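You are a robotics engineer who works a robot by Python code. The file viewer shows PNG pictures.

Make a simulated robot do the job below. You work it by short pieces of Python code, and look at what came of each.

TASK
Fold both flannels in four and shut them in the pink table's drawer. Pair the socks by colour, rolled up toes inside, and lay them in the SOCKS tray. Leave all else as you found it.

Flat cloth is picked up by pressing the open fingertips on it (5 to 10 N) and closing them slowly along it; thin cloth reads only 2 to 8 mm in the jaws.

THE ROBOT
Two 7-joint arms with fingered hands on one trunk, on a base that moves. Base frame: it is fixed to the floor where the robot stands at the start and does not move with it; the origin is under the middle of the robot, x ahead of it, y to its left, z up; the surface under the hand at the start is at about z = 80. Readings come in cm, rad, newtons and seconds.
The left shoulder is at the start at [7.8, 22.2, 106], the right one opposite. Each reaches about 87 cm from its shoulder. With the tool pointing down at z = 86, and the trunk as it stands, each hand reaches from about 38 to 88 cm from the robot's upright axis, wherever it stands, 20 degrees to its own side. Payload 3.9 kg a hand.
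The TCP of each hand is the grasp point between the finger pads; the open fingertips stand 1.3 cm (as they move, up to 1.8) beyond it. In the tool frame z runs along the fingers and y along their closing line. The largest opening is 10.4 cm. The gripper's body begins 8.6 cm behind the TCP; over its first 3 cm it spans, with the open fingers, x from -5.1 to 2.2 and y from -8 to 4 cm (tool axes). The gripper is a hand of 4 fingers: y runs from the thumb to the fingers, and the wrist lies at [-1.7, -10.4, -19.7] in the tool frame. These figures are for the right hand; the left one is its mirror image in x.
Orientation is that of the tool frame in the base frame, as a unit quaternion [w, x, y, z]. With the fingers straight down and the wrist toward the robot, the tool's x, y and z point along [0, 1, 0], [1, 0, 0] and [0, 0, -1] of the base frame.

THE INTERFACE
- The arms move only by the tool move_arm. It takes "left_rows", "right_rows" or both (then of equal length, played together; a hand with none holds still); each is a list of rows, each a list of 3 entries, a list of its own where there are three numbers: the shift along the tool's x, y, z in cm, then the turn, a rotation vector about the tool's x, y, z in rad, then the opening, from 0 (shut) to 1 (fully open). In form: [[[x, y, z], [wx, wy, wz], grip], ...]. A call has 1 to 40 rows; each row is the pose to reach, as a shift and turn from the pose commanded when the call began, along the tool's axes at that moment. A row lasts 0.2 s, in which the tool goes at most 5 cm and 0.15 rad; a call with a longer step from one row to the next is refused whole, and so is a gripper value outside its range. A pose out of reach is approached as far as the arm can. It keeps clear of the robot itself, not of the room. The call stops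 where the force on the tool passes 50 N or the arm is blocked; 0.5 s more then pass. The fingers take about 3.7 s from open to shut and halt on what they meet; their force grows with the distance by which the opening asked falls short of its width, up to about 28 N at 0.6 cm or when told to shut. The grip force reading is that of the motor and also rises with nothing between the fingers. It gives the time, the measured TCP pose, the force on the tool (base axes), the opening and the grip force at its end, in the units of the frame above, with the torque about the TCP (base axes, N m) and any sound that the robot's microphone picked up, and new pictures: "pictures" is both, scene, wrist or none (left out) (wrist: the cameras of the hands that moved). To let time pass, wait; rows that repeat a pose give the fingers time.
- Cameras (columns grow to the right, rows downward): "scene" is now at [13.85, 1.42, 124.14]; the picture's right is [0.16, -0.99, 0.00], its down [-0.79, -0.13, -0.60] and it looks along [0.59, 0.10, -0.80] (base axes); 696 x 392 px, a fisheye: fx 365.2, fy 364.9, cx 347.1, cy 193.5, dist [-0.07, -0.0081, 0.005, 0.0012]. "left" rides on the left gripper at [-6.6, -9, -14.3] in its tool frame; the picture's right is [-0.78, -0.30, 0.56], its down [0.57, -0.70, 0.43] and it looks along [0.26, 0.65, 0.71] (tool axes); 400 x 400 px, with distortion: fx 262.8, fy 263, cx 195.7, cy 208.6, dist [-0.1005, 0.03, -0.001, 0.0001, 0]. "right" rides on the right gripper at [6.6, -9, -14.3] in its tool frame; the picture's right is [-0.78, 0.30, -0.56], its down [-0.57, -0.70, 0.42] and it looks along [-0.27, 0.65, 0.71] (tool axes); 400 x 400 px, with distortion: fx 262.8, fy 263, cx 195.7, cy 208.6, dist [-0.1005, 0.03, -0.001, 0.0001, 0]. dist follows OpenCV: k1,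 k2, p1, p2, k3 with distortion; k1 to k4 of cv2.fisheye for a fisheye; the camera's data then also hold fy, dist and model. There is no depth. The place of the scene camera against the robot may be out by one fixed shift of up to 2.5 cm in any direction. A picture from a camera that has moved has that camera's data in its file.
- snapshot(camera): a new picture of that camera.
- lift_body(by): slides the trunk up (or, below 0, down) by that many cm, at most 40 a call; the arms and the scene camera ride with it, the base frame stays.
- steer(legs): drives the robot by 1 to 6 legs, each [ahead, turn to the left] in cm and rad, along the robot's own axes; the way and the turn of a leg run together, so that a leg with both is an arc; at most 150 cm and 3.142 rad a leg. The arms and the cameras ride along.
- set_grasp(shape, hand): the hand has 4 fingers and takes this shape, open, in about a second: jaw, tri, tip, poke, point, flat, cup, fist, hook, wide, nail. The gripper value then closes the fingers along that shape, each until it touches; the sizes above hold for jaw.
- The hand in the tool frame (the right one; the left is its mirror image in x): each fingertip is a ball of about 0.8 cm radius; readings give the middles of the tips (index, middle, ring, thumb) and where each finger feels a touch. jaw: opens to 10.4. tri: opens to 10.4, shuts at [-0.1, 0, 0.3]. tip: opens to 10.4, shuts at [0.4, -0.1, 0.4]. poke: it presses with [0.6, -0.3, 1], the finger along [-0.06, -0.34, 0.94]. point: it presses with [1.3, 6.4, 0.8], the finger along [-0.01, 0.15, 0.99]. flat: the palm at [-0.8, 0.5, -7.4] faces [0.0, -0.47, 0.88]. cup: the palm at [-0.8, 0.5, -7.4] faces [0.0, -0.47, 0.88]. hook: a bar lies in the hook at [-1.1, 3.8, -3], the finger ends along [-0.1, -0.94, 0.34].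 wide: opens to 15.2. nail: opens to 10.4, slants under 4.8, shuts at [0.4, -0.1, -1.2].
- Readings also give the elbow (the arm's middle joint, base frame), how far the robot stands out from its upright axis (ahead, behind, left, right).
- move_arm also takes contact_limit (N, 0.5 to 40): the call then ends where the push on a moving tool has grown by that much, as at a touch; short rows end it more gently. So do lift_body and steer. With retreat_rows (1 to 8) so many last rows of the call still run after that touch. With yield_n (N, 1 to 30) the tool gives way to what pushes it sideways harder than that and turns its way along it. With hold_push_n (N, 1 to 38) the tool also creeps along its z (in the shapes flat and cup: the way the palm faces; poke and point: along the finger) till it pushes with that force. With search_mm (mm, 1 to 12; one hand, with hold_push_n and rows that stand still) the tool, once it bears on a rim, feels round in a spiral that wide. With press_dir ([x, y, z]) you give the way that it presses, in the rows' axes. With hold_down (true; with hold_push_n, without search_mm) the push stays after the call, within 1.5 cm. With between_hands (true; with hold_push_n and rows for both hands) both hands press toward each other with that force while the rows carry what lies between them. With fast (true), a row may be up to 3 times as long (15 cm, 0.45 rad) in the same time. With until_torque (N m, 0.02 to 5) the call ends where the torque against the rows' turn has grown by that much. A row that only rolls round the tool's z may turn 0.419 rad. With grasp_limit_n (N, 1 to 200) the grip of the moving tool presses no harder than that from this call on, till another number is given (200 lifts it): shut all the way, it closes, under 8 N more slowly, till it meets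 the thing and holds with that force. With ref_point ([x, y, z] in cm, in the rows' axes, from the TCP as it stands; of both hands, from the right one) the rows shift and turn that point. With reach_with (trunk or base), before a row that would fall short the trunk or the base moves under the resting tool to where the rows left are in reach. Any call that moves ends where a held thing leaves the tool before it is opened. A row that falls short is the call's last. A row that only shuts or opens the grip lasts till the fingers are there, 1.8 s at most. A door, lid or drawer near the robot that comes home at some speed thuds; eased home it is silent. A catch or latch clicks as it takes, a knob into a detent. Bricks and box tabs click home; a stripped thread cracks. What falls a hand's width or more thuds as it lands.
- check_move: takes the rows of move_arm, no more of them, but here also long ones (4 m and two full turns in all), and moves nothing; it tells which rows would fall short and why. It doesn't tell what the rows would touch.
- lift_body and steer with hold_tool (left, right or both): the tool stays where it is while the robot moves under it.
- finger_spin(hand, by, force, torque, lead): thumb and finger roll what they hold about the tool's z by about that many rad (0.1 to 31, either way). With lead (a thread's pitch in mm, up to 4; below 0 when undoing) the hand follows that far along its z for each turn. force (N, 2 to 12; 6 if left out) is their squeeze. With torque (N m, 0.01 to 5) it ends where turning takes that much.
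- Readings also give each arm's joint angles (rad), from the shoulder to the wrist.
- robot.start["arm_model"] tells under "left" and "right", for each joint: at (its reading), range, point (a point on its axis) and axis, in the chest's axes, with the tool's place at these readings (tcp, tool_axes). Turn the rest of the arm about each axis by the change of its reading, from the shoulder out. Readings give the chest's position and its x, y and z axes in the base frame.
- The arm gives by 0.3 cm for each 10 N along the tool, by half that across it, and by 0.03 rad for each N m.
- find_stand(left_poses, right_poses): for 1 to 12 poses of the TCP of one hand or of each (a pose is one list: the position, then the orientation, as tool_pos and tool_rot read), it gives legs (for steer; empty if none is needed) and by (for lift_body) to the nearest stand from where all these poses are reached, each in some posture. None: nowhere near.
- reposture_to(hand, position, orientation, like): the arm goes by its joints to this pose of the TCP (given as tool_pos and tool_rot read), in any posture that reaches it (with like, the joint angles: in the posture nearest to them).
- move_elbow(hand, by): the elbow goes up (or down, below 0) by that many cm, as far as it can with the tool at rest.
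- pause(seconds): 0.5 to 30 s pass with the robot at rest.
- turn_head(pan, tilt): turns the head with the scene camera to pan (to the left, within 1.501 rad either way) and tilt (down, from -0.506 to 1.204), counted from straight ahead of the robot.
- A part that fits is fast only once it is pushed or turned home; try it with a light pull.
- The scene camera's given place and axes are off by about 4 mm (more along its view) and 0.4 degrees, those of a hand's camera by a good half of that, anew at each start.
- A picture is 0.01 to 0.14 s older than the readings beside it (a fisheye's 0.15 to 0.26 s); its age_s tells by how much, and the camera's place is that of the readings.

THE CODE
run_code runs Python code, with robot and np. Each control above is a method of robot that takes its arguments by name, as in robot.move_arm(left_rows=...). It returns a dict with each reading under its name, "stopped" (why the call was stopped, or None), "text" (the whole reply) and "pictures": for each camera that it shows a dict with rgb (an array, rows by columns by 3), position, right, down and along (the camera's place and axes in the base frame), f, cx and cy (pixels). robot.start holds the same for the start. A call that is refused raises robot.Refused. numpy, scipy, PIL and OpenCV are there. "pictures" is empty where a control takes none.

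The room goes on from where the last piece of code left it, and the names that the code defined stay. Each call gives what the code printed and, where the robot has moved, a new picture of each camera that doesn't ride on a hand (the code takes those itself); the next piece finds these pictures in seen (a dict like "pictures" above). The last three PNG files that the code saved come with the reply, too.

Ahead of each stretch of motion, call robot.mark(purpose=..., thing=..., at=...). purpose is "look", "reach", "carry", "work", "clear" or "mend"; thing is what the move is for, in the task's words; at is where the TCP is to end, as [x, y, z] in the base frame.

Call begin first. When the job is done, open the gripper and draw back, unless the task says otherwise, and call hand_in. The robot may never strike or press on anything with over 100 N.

Request:
begin()

```text
The code runs in /workdir/runs/start0.
t: 0.0
left_tool_pos: [52.25, 31.1, 99.94]
left_tool_rot: [0.002, 0.705, 0.709, 0.001]
left_contact_force: [0.0, 0.0, 0.0]
left_ft_torque: [0.0, 0.0, 0.0]
left_finger_gap: 10.35
left_grasp_force: 0.1
left_shape: jaw
left_fingertips: [[-1.25, 5.98, 0.26], [1.15, 5.96, 0.41], [3.48, 6.0, 0.0], [0.01, -5.9, 0.06]]
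left_joint angles: [0.422, 1.278, 0.04, 2.244, 1.173, -1.618, 0.744]
left_elbow: [17.1, 49.2, 100.29]
right_tool_pos: [47.52, -15.95, 94.84]
right_tool_rot: [-0.001, 0.705, 0.71, 0.004]
right_contact_force: [0.0, 0.0, 0.0]
right_ft_torque: [0.0, 0.0, 0.0]
right_finger_gap: 10.38
right_grasp_force: 0.1
right_shape: jaw
right_fingertips: [[1.18, 5.88, 0.3], [-1.04, 5.97, 0.45], [-3.5, 5.86, -0.07], [-0.05, -6.03, 0.06]]
right_joint angles: [0.78, 1.229, -0.335, 2.197, -2.016, 1.63, -2.231]
right_elbow: [23.22, -46.89, 102.71]
trunk travel left (down, up): [-51.1, 42.9]
robot x, y, heading: [0.08, 0.12, -0.001]
stands out: [60.0, 24.0, 57.0, 55.0]
chest position: [0.03, -0.01, 105.87]
chest axes: [[1.0, 0.0, -0.0002], [0.0, 1.0, 0.0], [0.0002, 0.0, 1.0]]
head pan, tilt: [0.161, 0.93]
at 0 s; pictures: scene
```

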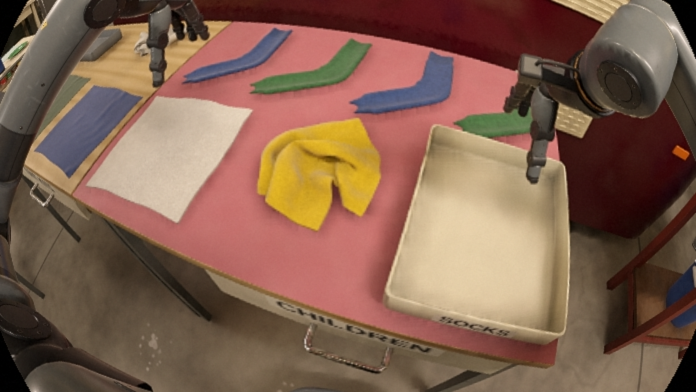

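```python
import numpy as np, cv2, json
from PIL import Image
print(robot.start.keys())
print({k:(v if k!='rgb' else v.shape) for k,v in robot.start['pictures']['scene'].items()})
print(robot.start['arm_model'])
def save(p,name,scale=2,crop=None):
    im=p['rgb'] if isinstance(p,dict) else p
    if crop: im=im[crop[1]:crop[3],crop[0]:crop[2]]
    im=cv2.resize(im,None,fx=scale,fy=scale,interpolation=cv2.INTER_CUBIC)
    Image.fromarray(im).save(name)
s=robot.snapshot(camera='scene'); print(s.keys())
S0=s['pictures']['scene']
save(S0,'s.png',2.5)
l=robot.snapshot(camera='left')['pictures']['left']; r=robot.snapshot(camera='right')['pictures']['right']
save(l,'l.png'); save(r,'r.png')
print({k:(v if k!='rgb' else v.shape) for k,v in l.items()})
```

```text
dict_keys(['stopped', 'text', 't', 'left_tool_pos', 'left_tool_rot', 'left_contact_force', 'left_ft_torque', 'left_finger_gap', 'left_grasp_force', 'left_shape', 'left_fingertips', 'left_joint angles', 'left_elbow', 'right_tool_pos', 'right_tool_rot', 'right_contact_force', 'right_ft_torque', 'right_finger_gap', 'right_grasp_force', 'right_shape', 'right_fingertips', 'right_joint angles', 'right_elbow', 'trunk travel left (down, up)', 'robot x, y, heading', 'stands out', 'chest position', 'chest axes', 'head pan, tilt', 'pictures', 'arm_model'])
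{'position': array([ 13.85,   1.42, 124.14]), 'right': array([ 0.1597, -0.9872,  0.    ]), 'down': array([-0.7917, -0.1281, -0.5973]), 'along': array([ 0.5896,  0.0954, -0.802 ]), 'f': 365.2, 'cx': 347.1, 'cy': 193.5, 'fy': 364.9, 'dist': array([-0.07  , -0.0081,  0.005 ,  0.0012]), 'model': 'fisheye', 'age_s': 0.227, 'rgb': (392, 696, 3)}
{'left': {'at': [0.42202, 1.27828, 0.03944, 2.24432, 1.17304, -1.61827, 0.74438], 'range': [[-1.15192, 2.96706], [-0.40143, 2.56563], [-2.56563, 2.56563], [0.03491, 2.51327], [-2.86234, 2.86234], [-2.00713, 2.00713], [-3.00197, 3.00197]], 'point': [[6.98, 15.35, 0.01], [7.83, 22.25, 0.18], [9.81, 30.43, -1.91], [17.12, 49.19, -5.53], [25.42, 43.84, -0.03], [41.68, 32.79, 13.7], [45.01, 32.8, 9.32]], 'axis': [[0.0, -0.9553, -0.2956], [0.9122, -0.121, 0.3914], [-0.2288, -0.943, 0.2415], [0.3755, -0.3144, -0.8719], [-0.5593, 0.6733, -0.4837], [-0.5359, -0.7388, -0.4088], [-0.6053, -0.0014, 0.796]], 'slides': [False, False, False, False, False, False, False], 'tcp': [52.22, 31.12, -5.91], 'tool_axes': [[-0.0046, 1.0, -0.0018], [1.0, 0.0047, 0.0044], [0.0044, -0.0018, -1.0]]}, 'right': {'at': [0.78016, 1.22801, -0.33458, 2.19754, -2.01498, 1.63014, -2.23053], 'range': [[-1.15192, 2.96706], [-0.40143, 2.56563], [-2.56563, 2.56563], [0.03491, 2.51327], [-2.86234, 2.86234], [-2.00713, 2.00713], [-3.00197, 3.00197]], 'point': [[6.98, -15.36, 0.01], [8.43, -22.13, 0.57], [12.09, -29.86, -0.9], [23.17, -46.91, -3.17], [30.55, -39.87, 1.73], [36.99, -17.82, 8.6], [40.32, -17.77, 4.22]], 'axis': [[0.0, -0.9554, 0.2955], [-0.7107, -0.2078, -0.6721], [0.4216, -0.8906, -0.1705], [-0.2986, -0.3139, 0.9013], [0.4461, 0.7889, 0.4225], [-0.6335, 0.6119, -0.4736], [0.6047, 0.0096, -0.7964]], 'slides': [False, False, False, False, False, False, False], 'tcp':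 [47.49, -15.94, -11.0], 'tool_axes': [[-0.0068, 1.0, 0.0069], [1.0, 0.0067, 0.0036], [0.0036, 0.0069, -1.0]]}}
dict_keys(['stopped', 'text', 'taken', 'pictures'])
{'position': array([ 43.14,  24.44, 114.19]), 'right': array([-0.2902, -0.7785, -0.5566]), 'down': array([-0.7016,  0.5686, -0.4295]), 'along': array([ 0.6508,  0.2657, -0.7111]), 'f': 262.8, 'cx': 195.7, 'cy': 208.6, 'fy': 263.0, 'dist': array([-1.005e-01,  3.000e-02, -1.000e-03,  1.000e-04,  0.000e+00]), 'model': 'radial', 'age_s': 0.031, 'rgb': (400, 400, 3)}
at 0 s; pictures: s.png, l.png, r.png
```

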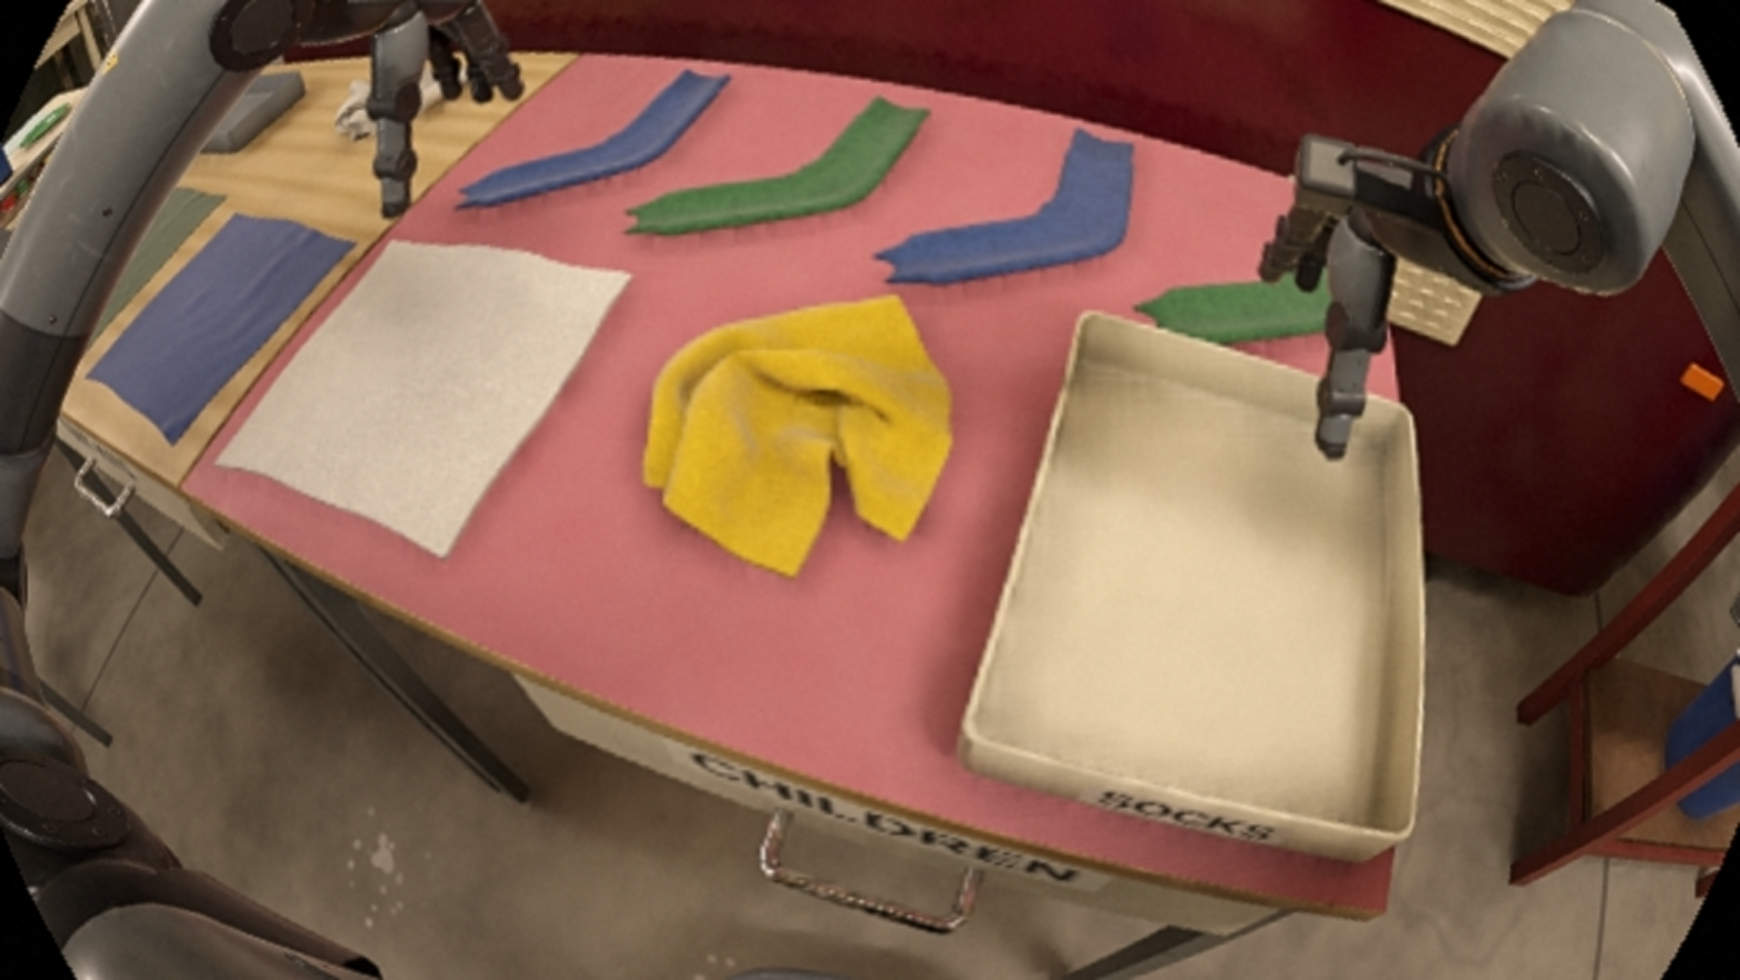

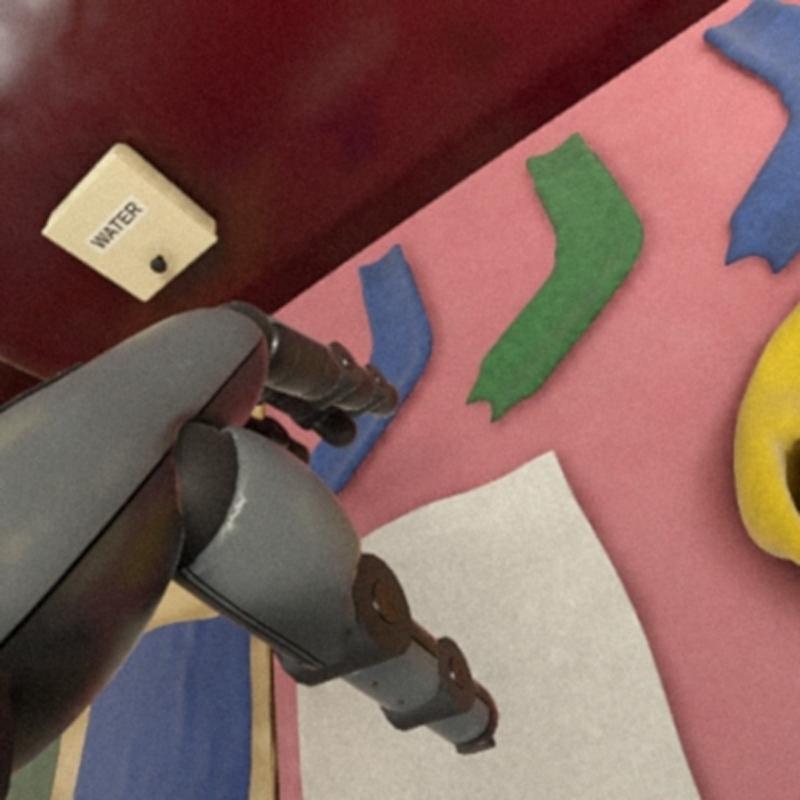

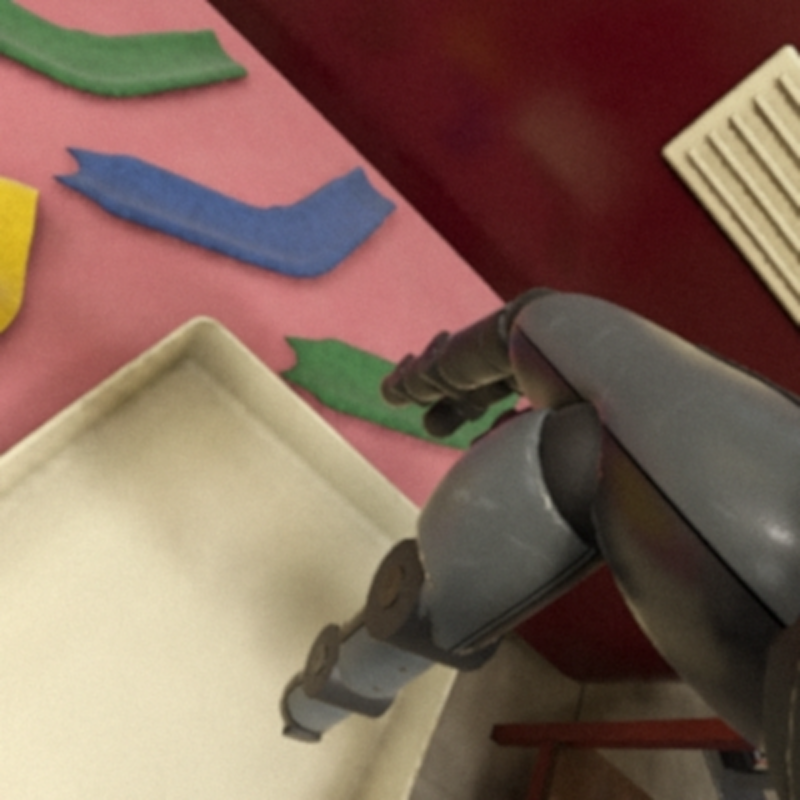

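```python
from scipy.spatial.transform import Rotation as Rot
def proj(p,P):
    P=np.asarray(P,float); d=P-np.array(p['position'])
    x=d@np.array(p['right']); y=d@np.array(p['down']); z=d@np.array(p['along'])
    k=np.array(p['dist'])
    if p['model']=='fisheye':
        r=np.hypot(x,y)+1e-12; th=np.arctan2(r,z)
        td=th*(1+k[0]*th**2+k[1]*th**4+k[2]*th**6+k[3]*th**8)
        u=td*x/r; v=td*y/r
    else:
        z=np.where(z<1e-3,1e-3,z)
        a=x/z;b=y/z;r2=a*a+b*b
        f=1+k[0]*r2+k[1]*r2**2+k[4]*r2**3
        u=a*f+2*k[2]*a*b+k[3]*(r2+2*a*a); v=b*f+k[2]*(r2+2*b*b)+2*k[3]*a*b
    return np.stack([u*p['f']+p['cx'],v*p['fy']+p['cy']],-1)
def ray(p,uv):
    K=np.array([[p['f'],0,p['cx']],[0,p['fy'],p['cy']],[0,0,1.]])
    pts=np.array(uv,float).reshape(-1,1,2)
    if p['model']=='fisheye': n=cv2.fisheye.undistortPoints(pts,K,np.array(p['dist']))
    else: n=cv2.undistortPoints(pts,K,np.array(p['dist']))
    n=n.reshape(-1,2)
    d=n[:,:1]*np.array(p['right'])+n[:,1:]*np.array(p['down'])+np.array(p['along'])
    d/=np.linalg.norm(d,axis=1,keepdims=True)
    return d[0] if np.ndim(uv)==1 else d
def onz(p,uv,z):
    d=ray(p,uv); o=np.array(p['position'])
    return o+d*((z-o[2])/d[...,2])[...,None]
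def tri(obs):
    A=np.zeros((3,3));b=np.zeros(3)
    for p,uv in obs:
        d=ray(p,uv);M=np.eye(3)-np.outer(d,d);A+=M;b+=M@np.array(p['position'])
    X=np.linalg.solve(A,b)
    return X.round(2),[round(float(np.linalg.norm(np.cross(X-p['position'],ray(p,uv)))),2) for p,uv in obs]
def ortho(p,name=None,z=80,xr=(20,90),yr=(-40,70),s=12,grid=5,marks=()):
    xs=np.arange(xr[1],xr[0],-1/s); ys=np.arange(yr[1],yr[0],-1/s)
    Y,X=np.meshgrid(ys,xs)
    P=np.stack([X,Y,np.full_like(X,z)],-1)
    uv=proj(p,P).astype(np.float32)
    im=cv2.remap(p['rgb'],uv[...,0],uv[...,1],cv2.INTER_CUBIC)
    if grid:
        ov=im.copy()
        for x in range(int(np.ceil(xr[0]/grid)*grid),int(xr[1])+1,grid):
            r=int(round((xr[1]-x)*s)); cv2.line(ov,(0,r),(im.shape[1],r),(255,255,255),1)
        for y in range(int(np.ceil(yr[0]/grid)*grid),int(yr[1])+1,grid):
            c=int(round((yr[1]-y)*s)); cv2.line(ov,(c,0),(c,im.shape[0]),(255,255,255),1)
        im=cv2.addWeighted(ov,0.3,im,0.7,0)
        for x in range(int(np.ceil(xr[0]/grid)*grid),int(xr[1])+1,grid):
            r=int(round((xr[1]-x)*s)); cv2.putText(im,str(x),(2,r+4),cv2.FONT_HERSHEY_SIMPLEX,0.45,(0,255,255),1)
        for y in range(int(np.ceil(yr[0]/grid)*grid),int(yr[1])+1,grid):
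            c=int(round((yr[1]-y)*s)); cv2.putText(im,str(y),(c-10,14),cv2.FONT_HERSHEY_SIMPLEX,0.45,(0,255,255),1)
    for m in marks:
        cv2.circle(im,(int(round((yr[1]-m[1])*s)),int(round((xr[1]-m[0])*s))),4,(255,0,255),1)
    if name: Image.fromarray(im).save(name)
    return im
L0,R0=l,r
h=lambda u,v,s:((u+.5)/s-.5,(v+.5)/s-.5)
print(tri([(S0,h(632,274,2.5)),(L0,h(554,451,2))]))
print(tri([(S0,h(626,211,2.5)),(L0,h(467,403,2))]))
print(tri([(S0,h(930,110,2.5)),(L0,h(578,133,2)),(R0,h(248,73,2))]))
print(tri([(S0,h(874,256,2.5)),(L0,h(725,264,2)),(R0,h(66,149,2))]))
print(tri([(S0,h(1076,128,2.5)),(L0,h(704,36,2)),(R0,h(361,167,2))]))
print(tri([(S0,h(1135,308,2.5)),(R0,h(285,337,2))]))
print(tri([(S0,h(1087,313,2.5)),(R0,h(203,318,2))]))
print(tri([(S0,h(898,295,2.5)),(R0,h(38,188,2))]))
ortho(S0,'o.png',z=80,xr=(15,95),yr=(-40,80),s=13)
```

```text
(array([61.12, 26.62, 82.19]), [0.13, 0.13])
(array([69.03, 30.19, 82.04]), [0.08, 0.08])
(array([88.94,  7.81, 81.46]), [0.21, 0.15, 0.05])
(array([66.75,  9.54, 80.8 ]), [0.12, 0.04, 0.16])
(array([88.83, -5.94, 81.48]), [0.25, 0.27, 0.04])
(array([63.77, -9.92, 81.71]), [0.02, 0.02])
(array([57.71, -5.64, 85.71]), [0.08, 0.08])
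(array([60.85,  6.97, 82.5 ]), [0.01, 0.01])
at 0 s; pictures: o.png
```

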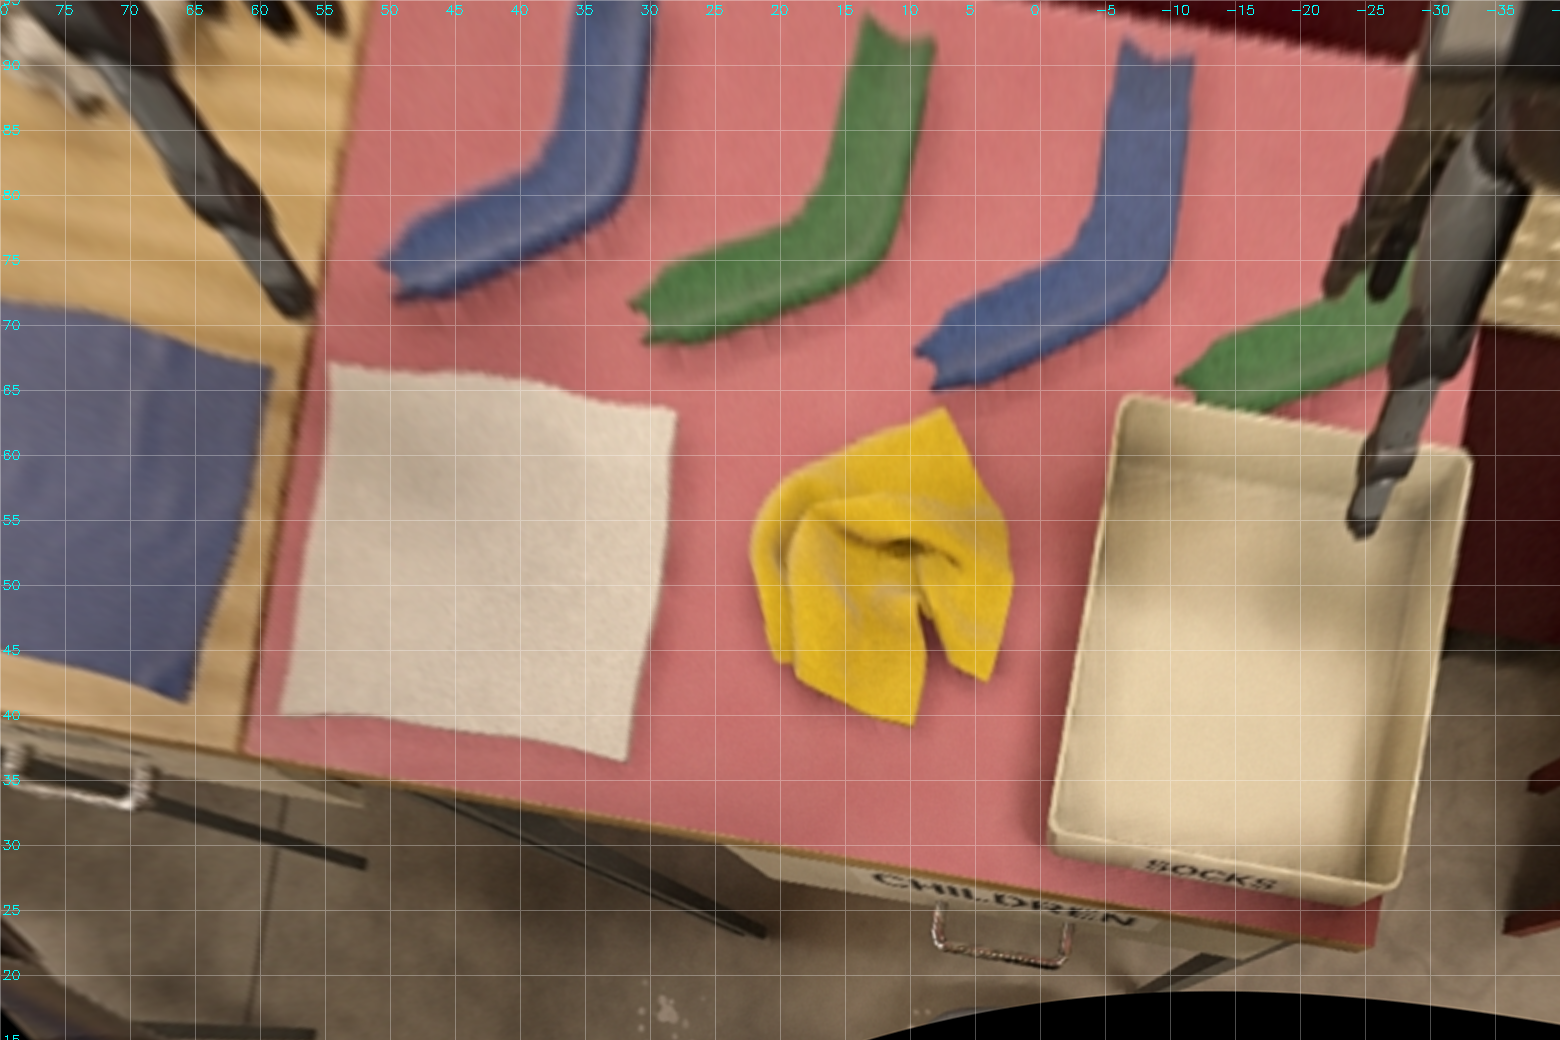

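```python
def Rq(q): return Rot.from_quat([q[1],q[2],q[3],q[0]]).as_matrix()
def qR(R):
    q=Rot.from_matrix(R).as_quat(); return [float(q[3]),float(q[0]),float(q[1]),float(q[2])]
ST=robot.start
def tips(st,hd): return np.array(st[hd+'_tool_pos'])+np.array(st[hd+'_fingertips'])@Rq(st[hd+'_tool_rot']).T
def overlay(p,pts,name,scale=4,crop=None,rad=3):
    im=p['rgb']; x0=y0=0
    if crop: im=im[crop[1]:crop[3],crop[0]:crop[2]]; x0,y0=crop[:2]
    im=cv2.resize(im,None,fx=scale,fy=scale,interpolation=cv2.INTER_CUBIC)
    if len(pts):
      for u,v in proj(p,np.array(pts)):
        cv2.circle(im,(int(round((u-x0+.5)*scale-.5)),int(round((v-y0+.5)*scale-.5))),rad,(0,255,255),1)
    if name: Image.fromarray(im).save(name)
    return im
a=overlay(S0,tips(ST,'left'),None,6,(120,0,240,110)); b=overlay(S0,tips(ST,'right'),None,6,(470,85,590,195))
Image.fromarray(np.hstack([a,b])).save('t.png')
a=overlay(L0,tips(ST,'left'),None,2); b=overlay(R0,tips(ST,'right'),None,2)
Image.fromarray(np.hstack([a,b])).save('t2.png')
print(tri([(L0,h(578,133,2)),(R0,h(248,73,2))]))
print(tri([(L0,h(526,160,2)),(R0,h(213,31,2))]))
print(tri([(L0,h(725,264,2)),(R0,h(66,149,2))]))
print(tri([(L0,h(775,274,2)),(R0,h(54,178,2))]))
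print(tri([(L0,h(704,36,2)),(R0,h(361,167,2))]))
```

```text
(array([88.92,  7.83, 81.35]), [0.05, 0.05])
(array([90.46, 12.96, 81.57]), [0.05, 0.05])
(array([66.76,  9.52, 80.7 ]), [0.09, 0.09])
(array([63.8 ,  8.1 , 80.79]), [0.02, 0.02])
(array([88.81, -5.94, 81.34]), [0.15, 0.15])
at 0 s; pictures: t.png, t2.png
```

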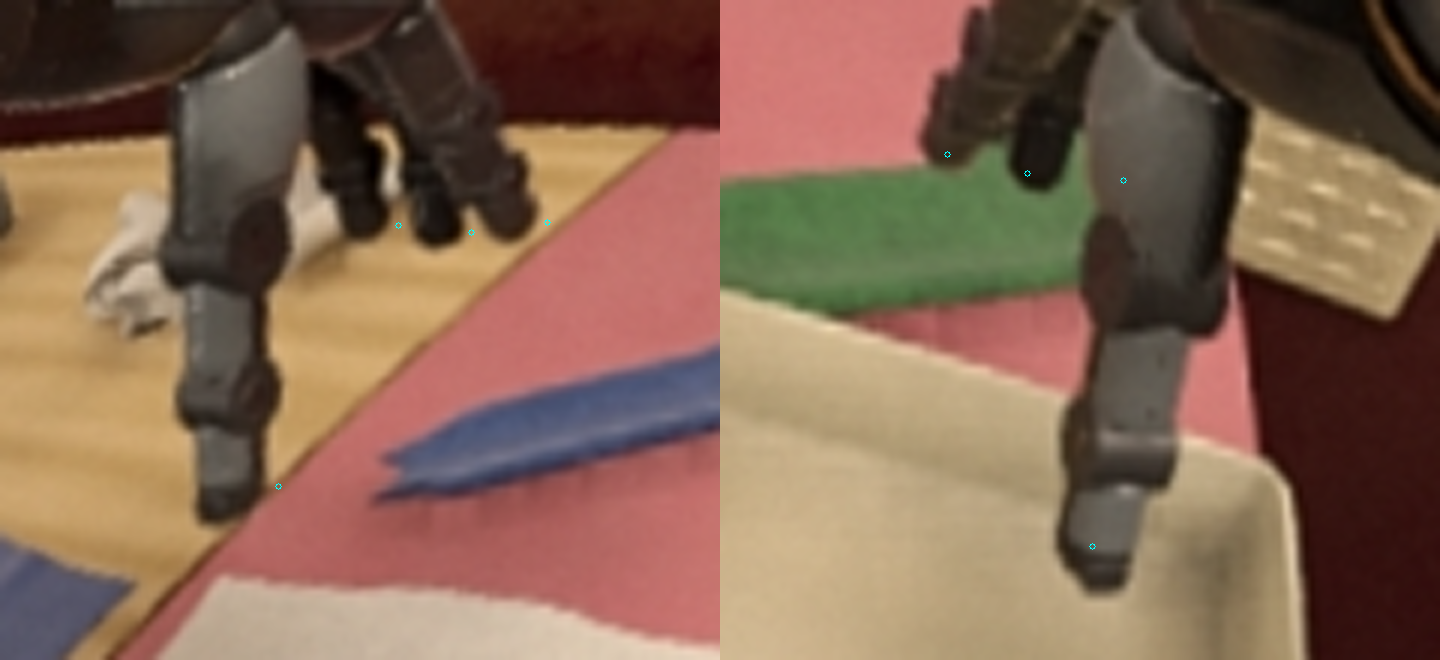

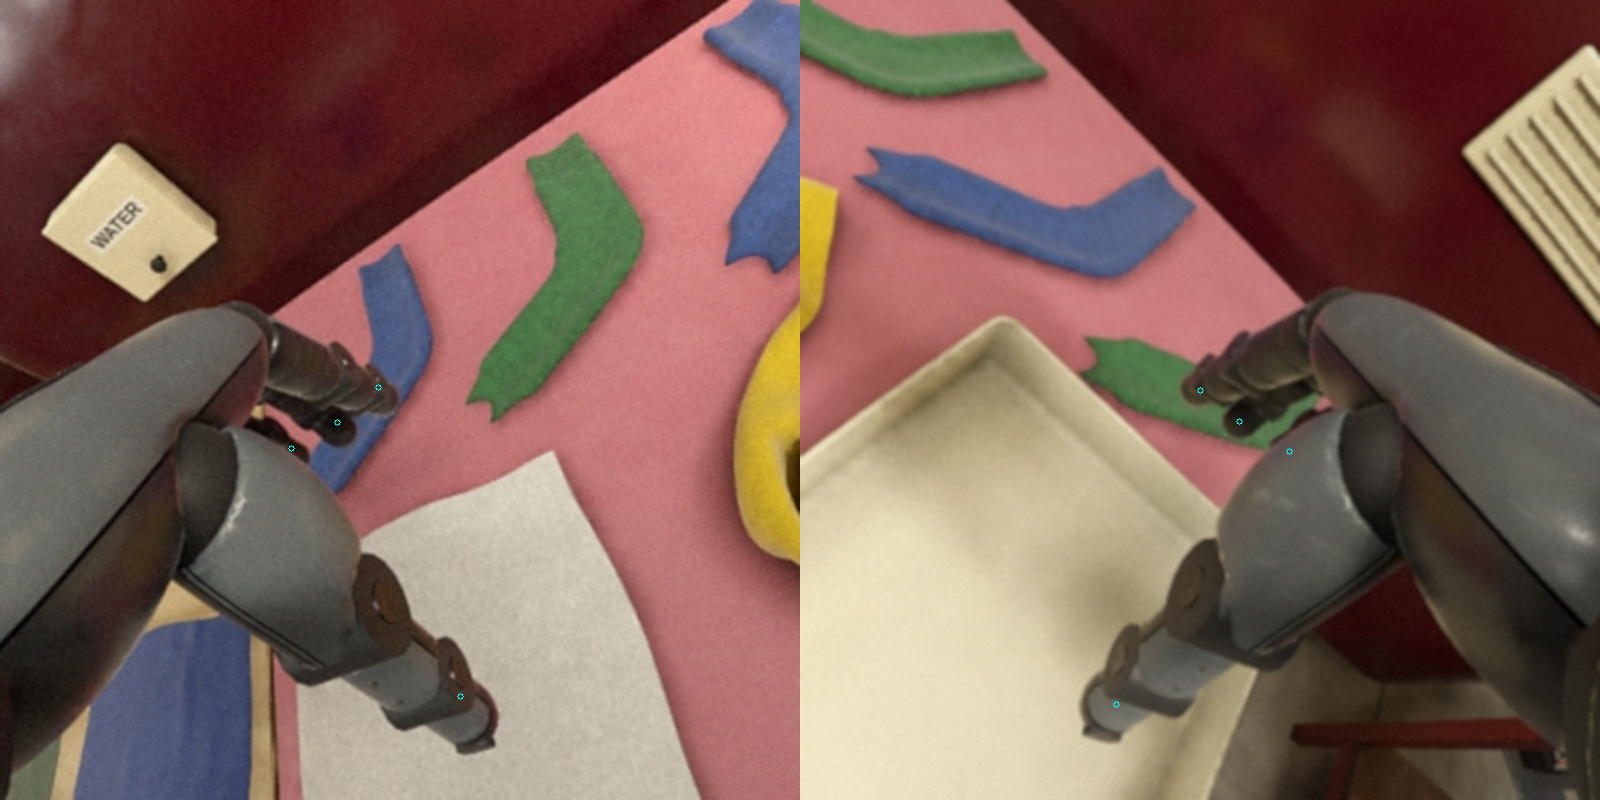

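```python
from scipy.optimize import least_squares
TL=tips(ST,'left');TR=tips(ST,'right')
obs=[]
for P,uv in zip(TL,[(508,210),(435,218),(362,210),(230,490)]): obs.append((P,np.array(h(*uv,6))+[120,0],1.5))
for P,uv in zip(TR[[0,1,3]],[(228,140),(318,163),(380,552)]): obs.append((P,np.array(h(*uv,6))+[470,85],1.5))
for P,uv in [([88.92,7.83,81.35],(930,110)),([90.46,12.96,81.57],(877,97)),([66.76,9.52,80.7],(874,256)),([63.8,8.1,80.79],(887,282)),([88.81,-5.94,81.34],(1076,128))]: obs.append((np.array(P),np.array(h(*uv,2.5)),1.5))
def adj(p,x):
    q=dict(p); B=np.array([p['right'],p['down'],p['along']]).T
    q['position']=np.array(p['position'])+x[:3]
    B2=B@Rot.from_rotvec(x[3:6]).as_matrix()
    q['right'],q['down'],q['along']=B2.T
    return q
def res(x):
    q=adj(S0,x)
    return np.concatenate([((proj(q,P)-uv)/s) for P,uv,s in obs]+[x[3:]/0.007,x[:3]/1.5])
f=least_squares(res,np.zeros(6)); print(f.x.round(4)); print(res(f.x).round(1))
CAL=f.x.copy()
S=adj(S0,CAL)
print(tri([(S,h(632,274,2.5)),(L0,h(554,451,2))]))
print(tri([(S,h(626,211,2.5)),(L0,h(467,403,2))]))
print(tri([(S,h(1135,308,2.5)),(R0,h(285,337,2))]))
print(tri([(S,h(1087,313,2.5)),(R0,h(203,318,2))]))
print(tri([(S,h(898,295,2.5)),(R0,h(38,188,2))]))
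ortho(S,'o.png',z=80.5,xr=(15,105),yr=(-40,80),s=12)
save(S0,'y.png',8,(245,105,395,240))
```

```text
[ 1.0567e+00 -6.8970e-01 -1.0129e+00  2.0000e-04 -7.4000e-03 -4.0000e-04]
[ 0.6  0.2  0.3  0.5  0.3  0.7  0.5 -1.   0.8  0.5 -0.   0.2  0.5 -0.1
 -0.7 -0.3 -0.6 -0.6 -1.1 -0.  -1.1  0.1  0.  -0.2  0.  -1.1 -0.1  0.7
 -0.5 -0.7]
(array([61.85, 26.53, 81.23]), [0.1, 0.1])
(array([70.21, 30.33, 80.77]), [0.09, 0.09])
(array([64.19, -9.95, 81.21]), [0.06, 0.06])
(array([57.65, -5.68, 85.69]), [0.01, 0.01])
(array([60.3 ,  6.58, 82.99]), [0.12, 0.12])
at 0 s; pictures: o.png, y.png
```

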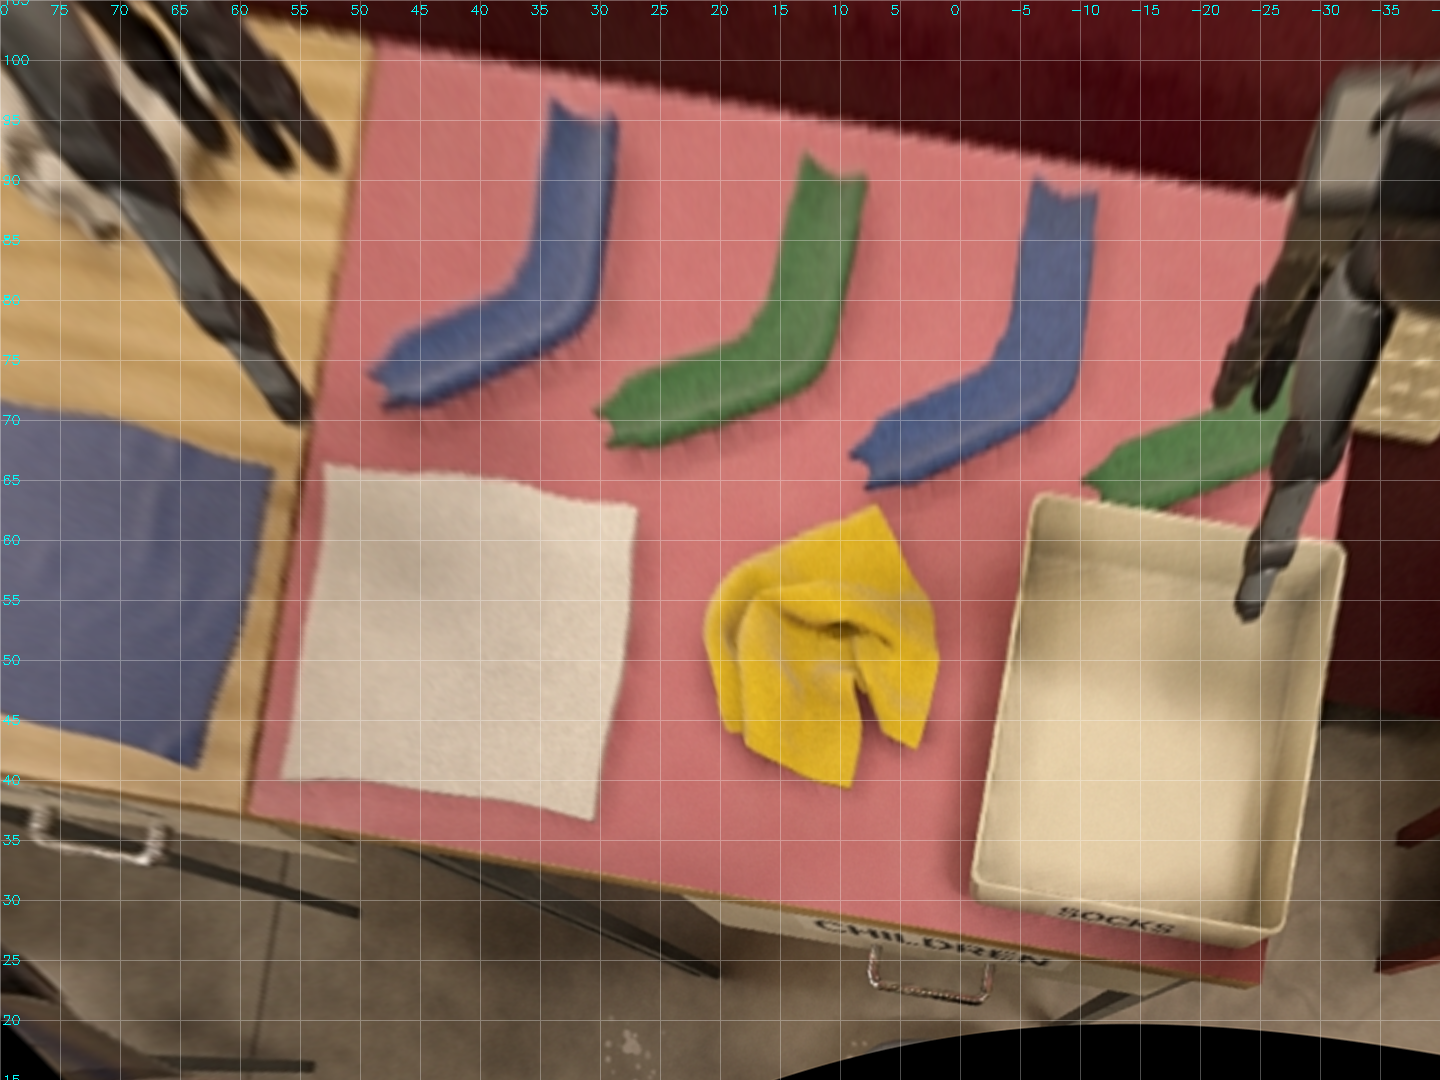

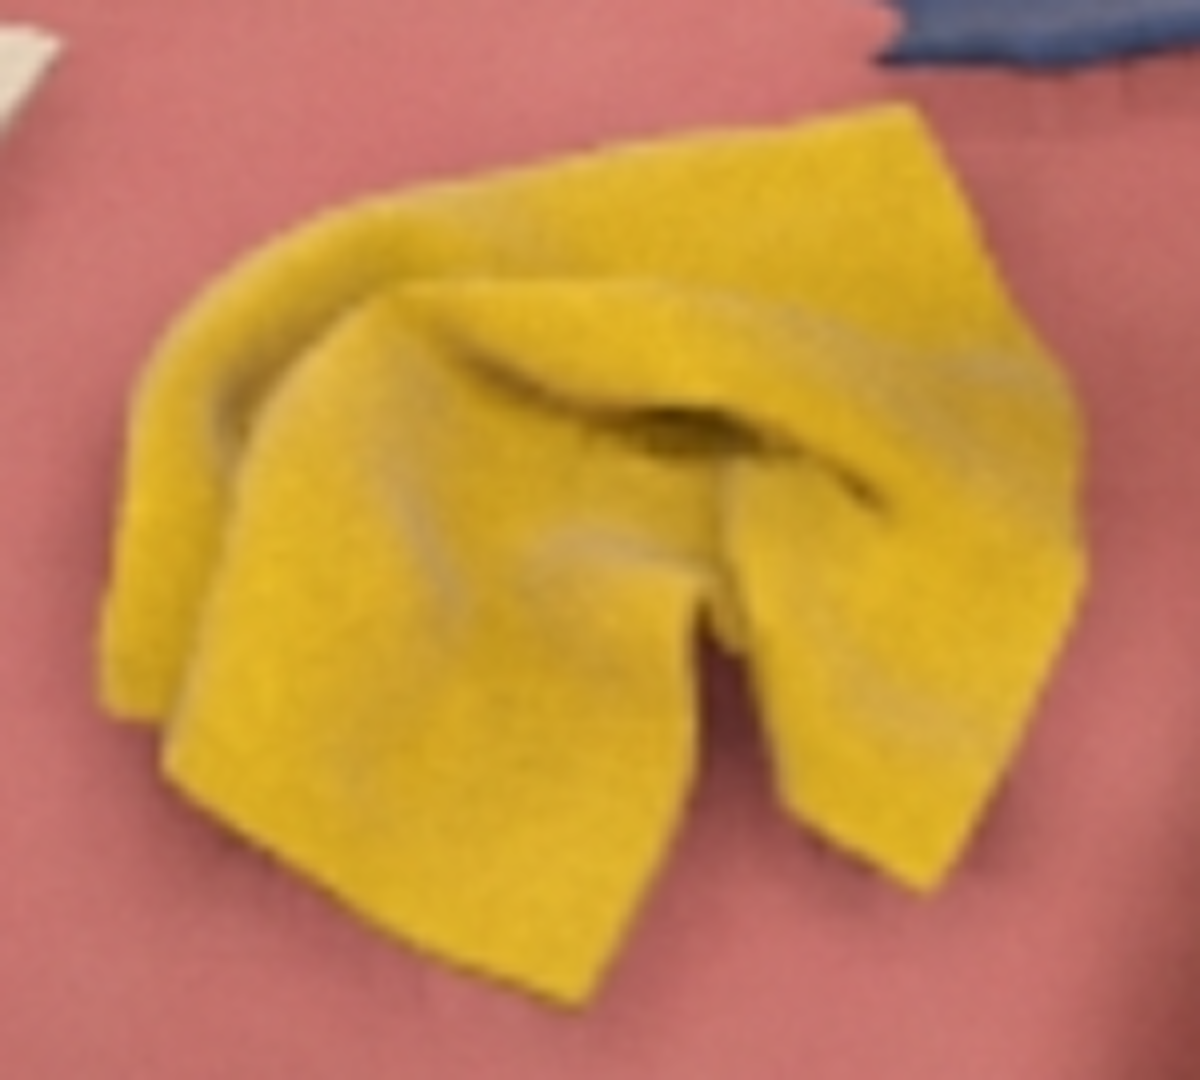

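```python
AM=robot.start['arm_model']
def fk(hd,q,full=False):
    m=AM[hd]; R=np.eye(3); t=np.zeros(3); pts=[];axs=[]
    for i in range(7):
        a=np.array(m['axis'][i]); a=a/np.linalg.norm(a); p=np.array(m['point'][i])
        pts.append(R@p+t); axs.append(R@a)
        Ri=Rot.from_rotvec(a*(q[i]-m['at'][i])).as_matrix()
        t=R@(p-Ri@p)+t; R=R@Ri
    P=R@np.array(m['tcp'])+t; RR=R@np.array(m['tool_axes']).T
    return (P,RR,np.array(pts),np.array(axs)) if full else (P,RR)
def Rz(a): return Rot.from_rotvec([0,0,a]).as_matrix()
RD=np.array([[0,1,0],[1,0,0],[0,0,-1.]]).T
def ori(yaw,pitch=0,roll=0):
    # yaw: heading of tool y (thumb->fingers); pitch>0: fingers swing ahead (toward +y tool); roll about tool y
    return Rz(yaw)@RD@Rot.from_rotvec([-pitch,0,0]).as_matrix()@Rot.from_rotvec([0,roll,0]).as_matrix()
def ik(hd,P,R,base=(0,0,0),cz=105.87,q0=None):
    B=Rz(base[2]); Pc=B.T@(np.array(P,float)-[base[0],base[1],cz]); Rc=B.T@R
    q=np.array(AM[hd]['at'] if q0 is None else q0,float); qs=q.copy()
    lo,hi=np.array(AM[hd]['range']).T
    for it in range(80):
        p,r,pts,axs=fk(hd,q,True)
        e=np.concatenate([(Pc-p)/30,Rot.from_matrix(Rc@r.T).as_rotvec()])
        if np.linalg.norm(e)<1e-3: break
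        J=np.vstack([np.cross(axs,p-pts).T/30,axs.T])
        w=np.ones(7)
        for _ in range(2):
            Jw=J*w; dq=w*(Jw.T@np.linalg.solve(Jw@Jw.T+0.002*np.eye(6),e))
            w=np.where(((q>=hi-0.031)&(dq>0))|((q<=lo+0.031)&(dq<0)),0,w)
        dq*=min(1,0.25/max(abs(dq).max(),1e-9))
        q=np.clip(q+dq,lo+0.03,hi-0.03)
    return q,round(float(np.linalg.norm(e[:3])*30),2),round(float(np.linalg.norm(e[3:])),3),round(float(np.minimum(q-lo,hi-q).min()),2)
print(ori(0,0.3)[:,2])
yw=-0.13
for th in (0.3,0.45,0.6,0.75):
    print('th',th)
    for hd,P,y in [('left',(62.5,50,81.3),yw),('left',(43,53,82),yw),('left',(52,51,92),yw),('right',(59.7,31,81.3),yw),('right',(40,33.5,82),yw),('right',(50,32,92),yw),('right',(44,33,81.5),yw+np.pi/2),('right',(46.5,52,82),yw+np.pi/2)]:
        q,e,er,m=ik(hd,P,ori(y),(0,0,th)); print(hd,P,q.round(2),e,er,m)
print(robot.find_stand(left_poses=[[62.5,50,81.3]+qR(ori(yw)),[43,53,82]+qR(ori(yw))],right_poses=[[59.7,31,81.3]+qR(ori(yw)),[40,33.5,82]+qR(ori(yw)),[46.5,52,82]+qR(ori(yw+np.pi/2))]))
```

```text
[ 0.29552021  0.         -0.95533649]
th 0.3
left (62.5, 50, 81.3) [ 0.92  0.81 -0.59  1.18  1.14 -1.09 -0.1 ] 0.01 0.0 0.91
left (43, 53, 82) [ 0.18  1.11 -0.04  1.9   1.21 -1.2  -0.05] 0.0 0.0 0.61
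left (52, 51, 92) [ 0.69  1.09 -0.29  1.68  1.25 -1.34  0.04] 0.01 0.0 0.67
right (59.7, 31, 81.3) [ 1.38  0.04 -0.85  0.78 -2.71  1.53 -1.85] 0.01 0.0 0.15
right (40, 33.5, 82) [ 1.36 -0.05 -1.03  1.23 -2.61  1.89 -1.46] 0.01 0.0 0.11
right (50, 32, 92) [ 1.51  0.09 -0.86  1.1  -2.57  1.87 -1.72] 0.0 0.0 0.14
right (44, 33, 81.5) [ 1.51  0.5  -1.42  1.37 -1.68  0.76 -2.97] 1.76 0.1 0.03
right (46.5, 52, 82) [ 1.64 -0.06 -1.4   0.65 -1.7   0.69 -2.97] 4.53 0.266 0.03
th 0.45
left (62.5, 50, 81.3) [ 1.13  0.58 -0.73  0.92  1.19 -1.05 -0.19] 0.0 0.0 0.88
left (43, 53, 82) [ 0.49  1.04 -0.34  1.8   1.2  -1.19 -0.05] 0.0 0.0 0.71
left (52, 51, 92) [ 0.94  0.93 -0.52  1.54  1.24 -1.31  0.01] 0.0 0.0 0.69
right (59.7, 31, 81.3) [ 1.25  0.28 -0.85  1.06 -2.69  1.64 -1.78] 0.0 0.0 0.17
right (40, 33.5, 82) [ 1.32  0.15 -1.05  1.38 -2.54  1.95 -1.36] 0.0 0.0 0.05
right (50, 32, 92) [ 1.42  0.3  -0.86  1.29 -2.53  1.95 -1.64] 0.0 0.0 0.06
right (44, 33, 81.5) [ 1.54  0.69 -1.53  1.5  -1.57  0.69 -2.97] 0.16 0.009 0.03
right (46.5, 52, 82) [ 1.58  0.13 -1.4   0.74 -1.68  0.73 -2.97] 3.23 0.214 0.03
th 0.6
left (62.5, 50, 81.3) [ 1.45  0.26 -1.07  0.39  1.58 -0.92 -0.43] 0.42 0.008 0.36
left (43, 53, 82) [ 0.74  0.89 -0.56  1.67  1.19 -1.17 -0.07] 0.0 0.0 0.84
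left (52, 51, 92) [ 1.13  0.72 -0.66  1.36  1.24 -1.28 -0.04] 0.0 0.0 0.73
right (59.7, 31, 81.3) [ 1.13  0.51 -0.8   1.27 -2.67  1.73 -1.73] 0.0 0.0 0.2
right (40, 33.5, 82) [ 1.32  0.38 -1.11  1.52 -2.4   1.97 -1.23] 0.0 0.0 0.04
right (50, 32, 92) [ 1.4   0.56 -0.94  1.45 -2.37  1.97 -1.52] 0.0 0.0 0.04
right (44, 33, 81.5) [ 1.09  0.82 -1.01  1.65 -1.91  1.   -2.97] 0.0 0.001 0.03
right (46.5, 52, 82) [ 1.62  0.34 -1.6   0.86 -1.47  0.68 -2.97] 2.14 0.159 0.03
th 0.75
left (62.5, 50, 81.3) [ 1.56 -0.02 -1.06  0.14  1.64 -0.88 -0.56] 3.53 0.034 0.1
left (43, 53, 82) [ 0.93  0.71 -0.72  1.51  1.2  -1.15 -0.12] 0.0 0.0 0.85
left (52, 51, 92) [ 1.3   0.5  -0.77  1.13  1.27 -1.23 -0.13] 0.01 0.0 0.77
right (59.7, 31, 81.3) [ 1.    0.73 -0.73  1.45 -2.63  1.79 -1.68] 0.0 0.0 0.22
right (40, 33.5, 82) [ 1.32  0.6  -1.16  1.66 -2.28  1.97 -1.1 ] 0.0 0.0 0.04
right (50, 32, 92) [ 1.37  0.81 -0.98  1.6  -2.24  1.97 -1.42] 0.0 0.0 0.03
right (44, 33, 81.5) [ 0.81  0.92 -0.71  1.79 -2.02  1.12 -2.97] 0.0 0.0 0.03
right (46.5, 52, 82) [ 1.56  0.56 -1.57  1.   -1.49  0.7  -2.97] 1.02 0.09 0.03
{'stopped': None, 'text': 'legs: [[0.0, 1.25], [23.72, 0.0], [0.0, -1.25]]\nby: 0.0', 'legs': [[0.0, 1.25], [23.72, 0.0], [0.0, -1.25]], 'by': 0.0, 'pictures': {}}
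at 0 s; pictures: scene
```

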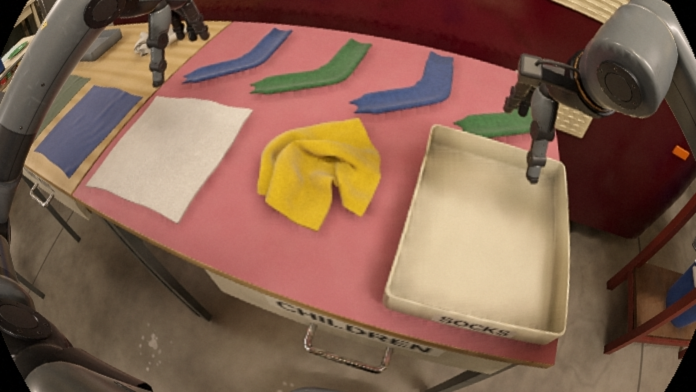

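```python
def ikpath(hd,poses,base,cz,q0=None,n=6,verbose=True):
    q=np.array(AM[hd]['at'] if q0 is None else q0); out=[]
    p,r=fk(hd,q); B=Rz(base[2]); P0=B@p+[base[0],base[1],cz]; R0_=B@r
    for P,R in poses:
        rv=Rot.from_matrix(R@R0_.T).as_rotvec()
        for t in np.linspace(0,1,n+1)[1:]:
            q,e,er,m=ik(hd,P0+(np.array(P)-P0)*t,Rot.from_rotvec(rv*t).as_matrix()@R0_,base,cz,q)
        P0=np.array(P,float);R0_=R; out.append((q,e,er,m))
        if verbose: print('  ',hd,np.round(P,1),q.round(2),e,er,m)
    return out
for base,cz in [((0,0,0.42),116),((2,20,0.1),116),((2,20,0.1),106),((4,28,-0.1),116)]:
    print(base,cz)
    ikpath('left',[((62.5,50,81.3),ori(yw)),((52,51,92),ori(yw)),((43,53,82),ori(yw)),((44,33,81.5),ori(yw-np.pi/2)),((46.5,52,82),ori(yw-np.pi/2))],base,cz)
    ikpath('right',[((59.7,31,81.3),ori(yw)),((50,32,92),ori(yw)),((40,33.5,82),ori(yw)),((44,33,81.5),ori(yw+np.pi/2)),((46.5,52,82),ori(yw+np.pi/2))],base,cz)
```

```text
(0, 0, 0.42) 116
   left [62.5 50.  81.3] [ 1.04  0.5  -0.74  0.76  1.18 -0.88 -0.31] 0.0 0.0 0.72
   left [52 51 92] [ 0.76  0.94 -0.57  1.56  1.17 -1.12 -0.01] 0.0 0.0 0.88
   left [43 53 82] [ 0.4   1.07 -0.51  1.73  1.16 -0.92 -0.07] 0.0 0.0 0.79
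   left [44.  33.  81.5] [ 0.81  0.73 -0.77  1.5   1.7  -1.54 -1.39] 0.0 0.0 0.47
   left [46.5 52.  82. ] [ 1.24  0.47 -0.73  0.24  1.58 -1.79 -2.15] 0.86 0.011 0.21
   right [59.7 31.  81.3] [ 1.16  0.14 -0.89  0.87 -2.8   1.45 -1.75] 0.01 0.0 0.06
   right [50 32 92] [ 1.22  0.19 -0.88  1.27 -2.73  1.84 -1.64] 0.0 0.0 0.14
   right [40.  33.5 82. ] [ 1.08  0.03 -1.05  1.28 -2.83  1.83 -1.42] 0.0 0.0 0.03
   right [44.  33.  81.5] [ 1.51  0.52 -1.74  1.35 -1.57  0.46 -2.97] 0.26 0.015 0.03
   right [46.5 52.  82. ] [ 1.5  -0.01 -1.59  0.63 -1.66  0.55 -2.97] 4.17 0.214 0.03
(2, 20, 0.1) 116
   left [62.5 50.  81.3] [ 0.47  0.87 -0.63  1.74  0.68 -1.02  0.51] 0.0 0.0 0.77
   left [52 51 92] [ 0.2   1.19 -0.31  2.26  0.85 -1.19  0.63] 0.0 0.0 0.25
   left [43 53 82] [-0.31  1.19 -0.23  2.36  0.57 -0.91  0.63] 0.0 0.0 0.15
   left [44.  33.  81.5] [ 0.58  1.   -0.82  2.09  1.56 -1.17 -0.85] 0.0 0.0 0.42
   left [46.5 52.  82. ] [ 0.48  1.24 -0.6   1.81  1.91 -1.33 -1.35] 0.0 0.0 0.68
   right [59.7 31.  81.3] [ 0.99  0.36 -0.97  1.42 -2.76  1.49 -1.84] 0.01 0.0 0.11
   right [50 32 92] [ 1.06  0.38 -0.91  1.8  -2.66  1.88 -1.73] 0.0 0.0 0.12
   right [40.  33.5 82. ] [ 0.91  0.28 -1.17  1.89 -2.83  1.9  -1.49] 0.0 0.0 0.03
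   right [44.  33.  81.5] [ 1.85  0.61 -2.14  1.73 -1.5   0.13 -2.97] 1.87 0.104 0.03
   right [46.5 52.  82. ] [ 1.75  0.12 -1.92  1.15 -1.37  0.34 -2.97] 2.68 0.182 0.03
(2, 20, 0.1) 106
   left [62.5 50.  81.3] [ 0.57  0.97 -0.54  1.87  0.83 -1.2   0.53] 0.0 0.0 0.64
   left [52 51 92] [ 0.36  1.24 -0.15  2.29  1.09 -1.39  0.63] 0.0 0.0 0.22
   left [43 53 82] [-0.1   0.46  0.09  2.48  0.56 -1.67  0.12] 0.02 0.0 0.03
   left [44.  33.  81.5] [ 0.38  0.46 -0.26  2.18  1.32 -1.87 -0.75] 0.0 0.0 0.14
   left [46.5 52.  82. ] [ 0.35  0.74  0.05  1.9   1.58 -1.98 -1.11] 0.0 0.0 0.03
   right [59.7 31.  81.3] [ 1.13  0.42 -0.9   1.51 -2.61  1.65 -1.87] 0.0 0.0 0.25
   right [50 32 92] [ 1.3   0.44 -0.85  1.77 -2.43  1.98 -1.71] 0.0 0.0 0.03
   right [40.  33.5 82. ] [ 1.25  0.35 -1.14  1.94 -2.46  1.98 -1.36] 0.0 0.0 0.03
   right [44.  33.  81.5] [ 1.65  0.88 -1.65  1.89 -1.64  0.57 -2.97] 1.68 0.146 0.03
   right [46.5 52.  82. ] [ 1.64  0.28 -1.51  1.25 -1.61  0.69 -2.97] 1.66 0.173 0.03
(4, 28, -0.1) 116
   left [62.5 50.  81.3] [ 0.19  0.98 -0.5   2.01  0.51 -1.09  0.77] 0.0 0.0 0.5
   left [52 51 92] [-0.1   0.74 -0.06  2.48  0.51 -1.55  0.55] 0.02 0.0 0.03
   left [43 53 82] [-0.39 -0.37  0.06  2.48 -0.05 -1.48 -0.44] 0.9 0.012 0.03
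   left [44.  33.  81.5] [-0.02 -0.04 -0.22  2.2   0.65 -1.97 -1.07] 0.0 0.0 0.03
   left [46.5 52.  82. ] [-0.03  0.42  0.19  2.12  1.21 -1.98 -1.2 ] 0.0 0.0 0.03
   right [59.7 31.  81.3] [ 0.97  0.35 -1.01  1.51 -2.74  1.44 -1.94] 0.01 0.0 0.13
   right [50 32 92] [ 1.03  0.4  -0.94  1.91 -2.64  1.83 -1.82] 0.0 0.0 0.18
   right [40.  33.5 82. ] [ 0.89  0.36 -1.23  2.05 -2.83  1.84 -1.58] 0.0 0.0 0.03
   right [44.  33.  81.5] [ 2.26  0.16 -2.46  1.72 -1.84 -0.39 -2.27] 0.01 0.0 0.1
   right [46.5 52.  82. ] [ 2.38 -0.37 -2.39  1.14 -2.1  -0.44 -1.48] 0.01 0.0 0.03
at 0 s; pictures: none, as the robot has not moved
```

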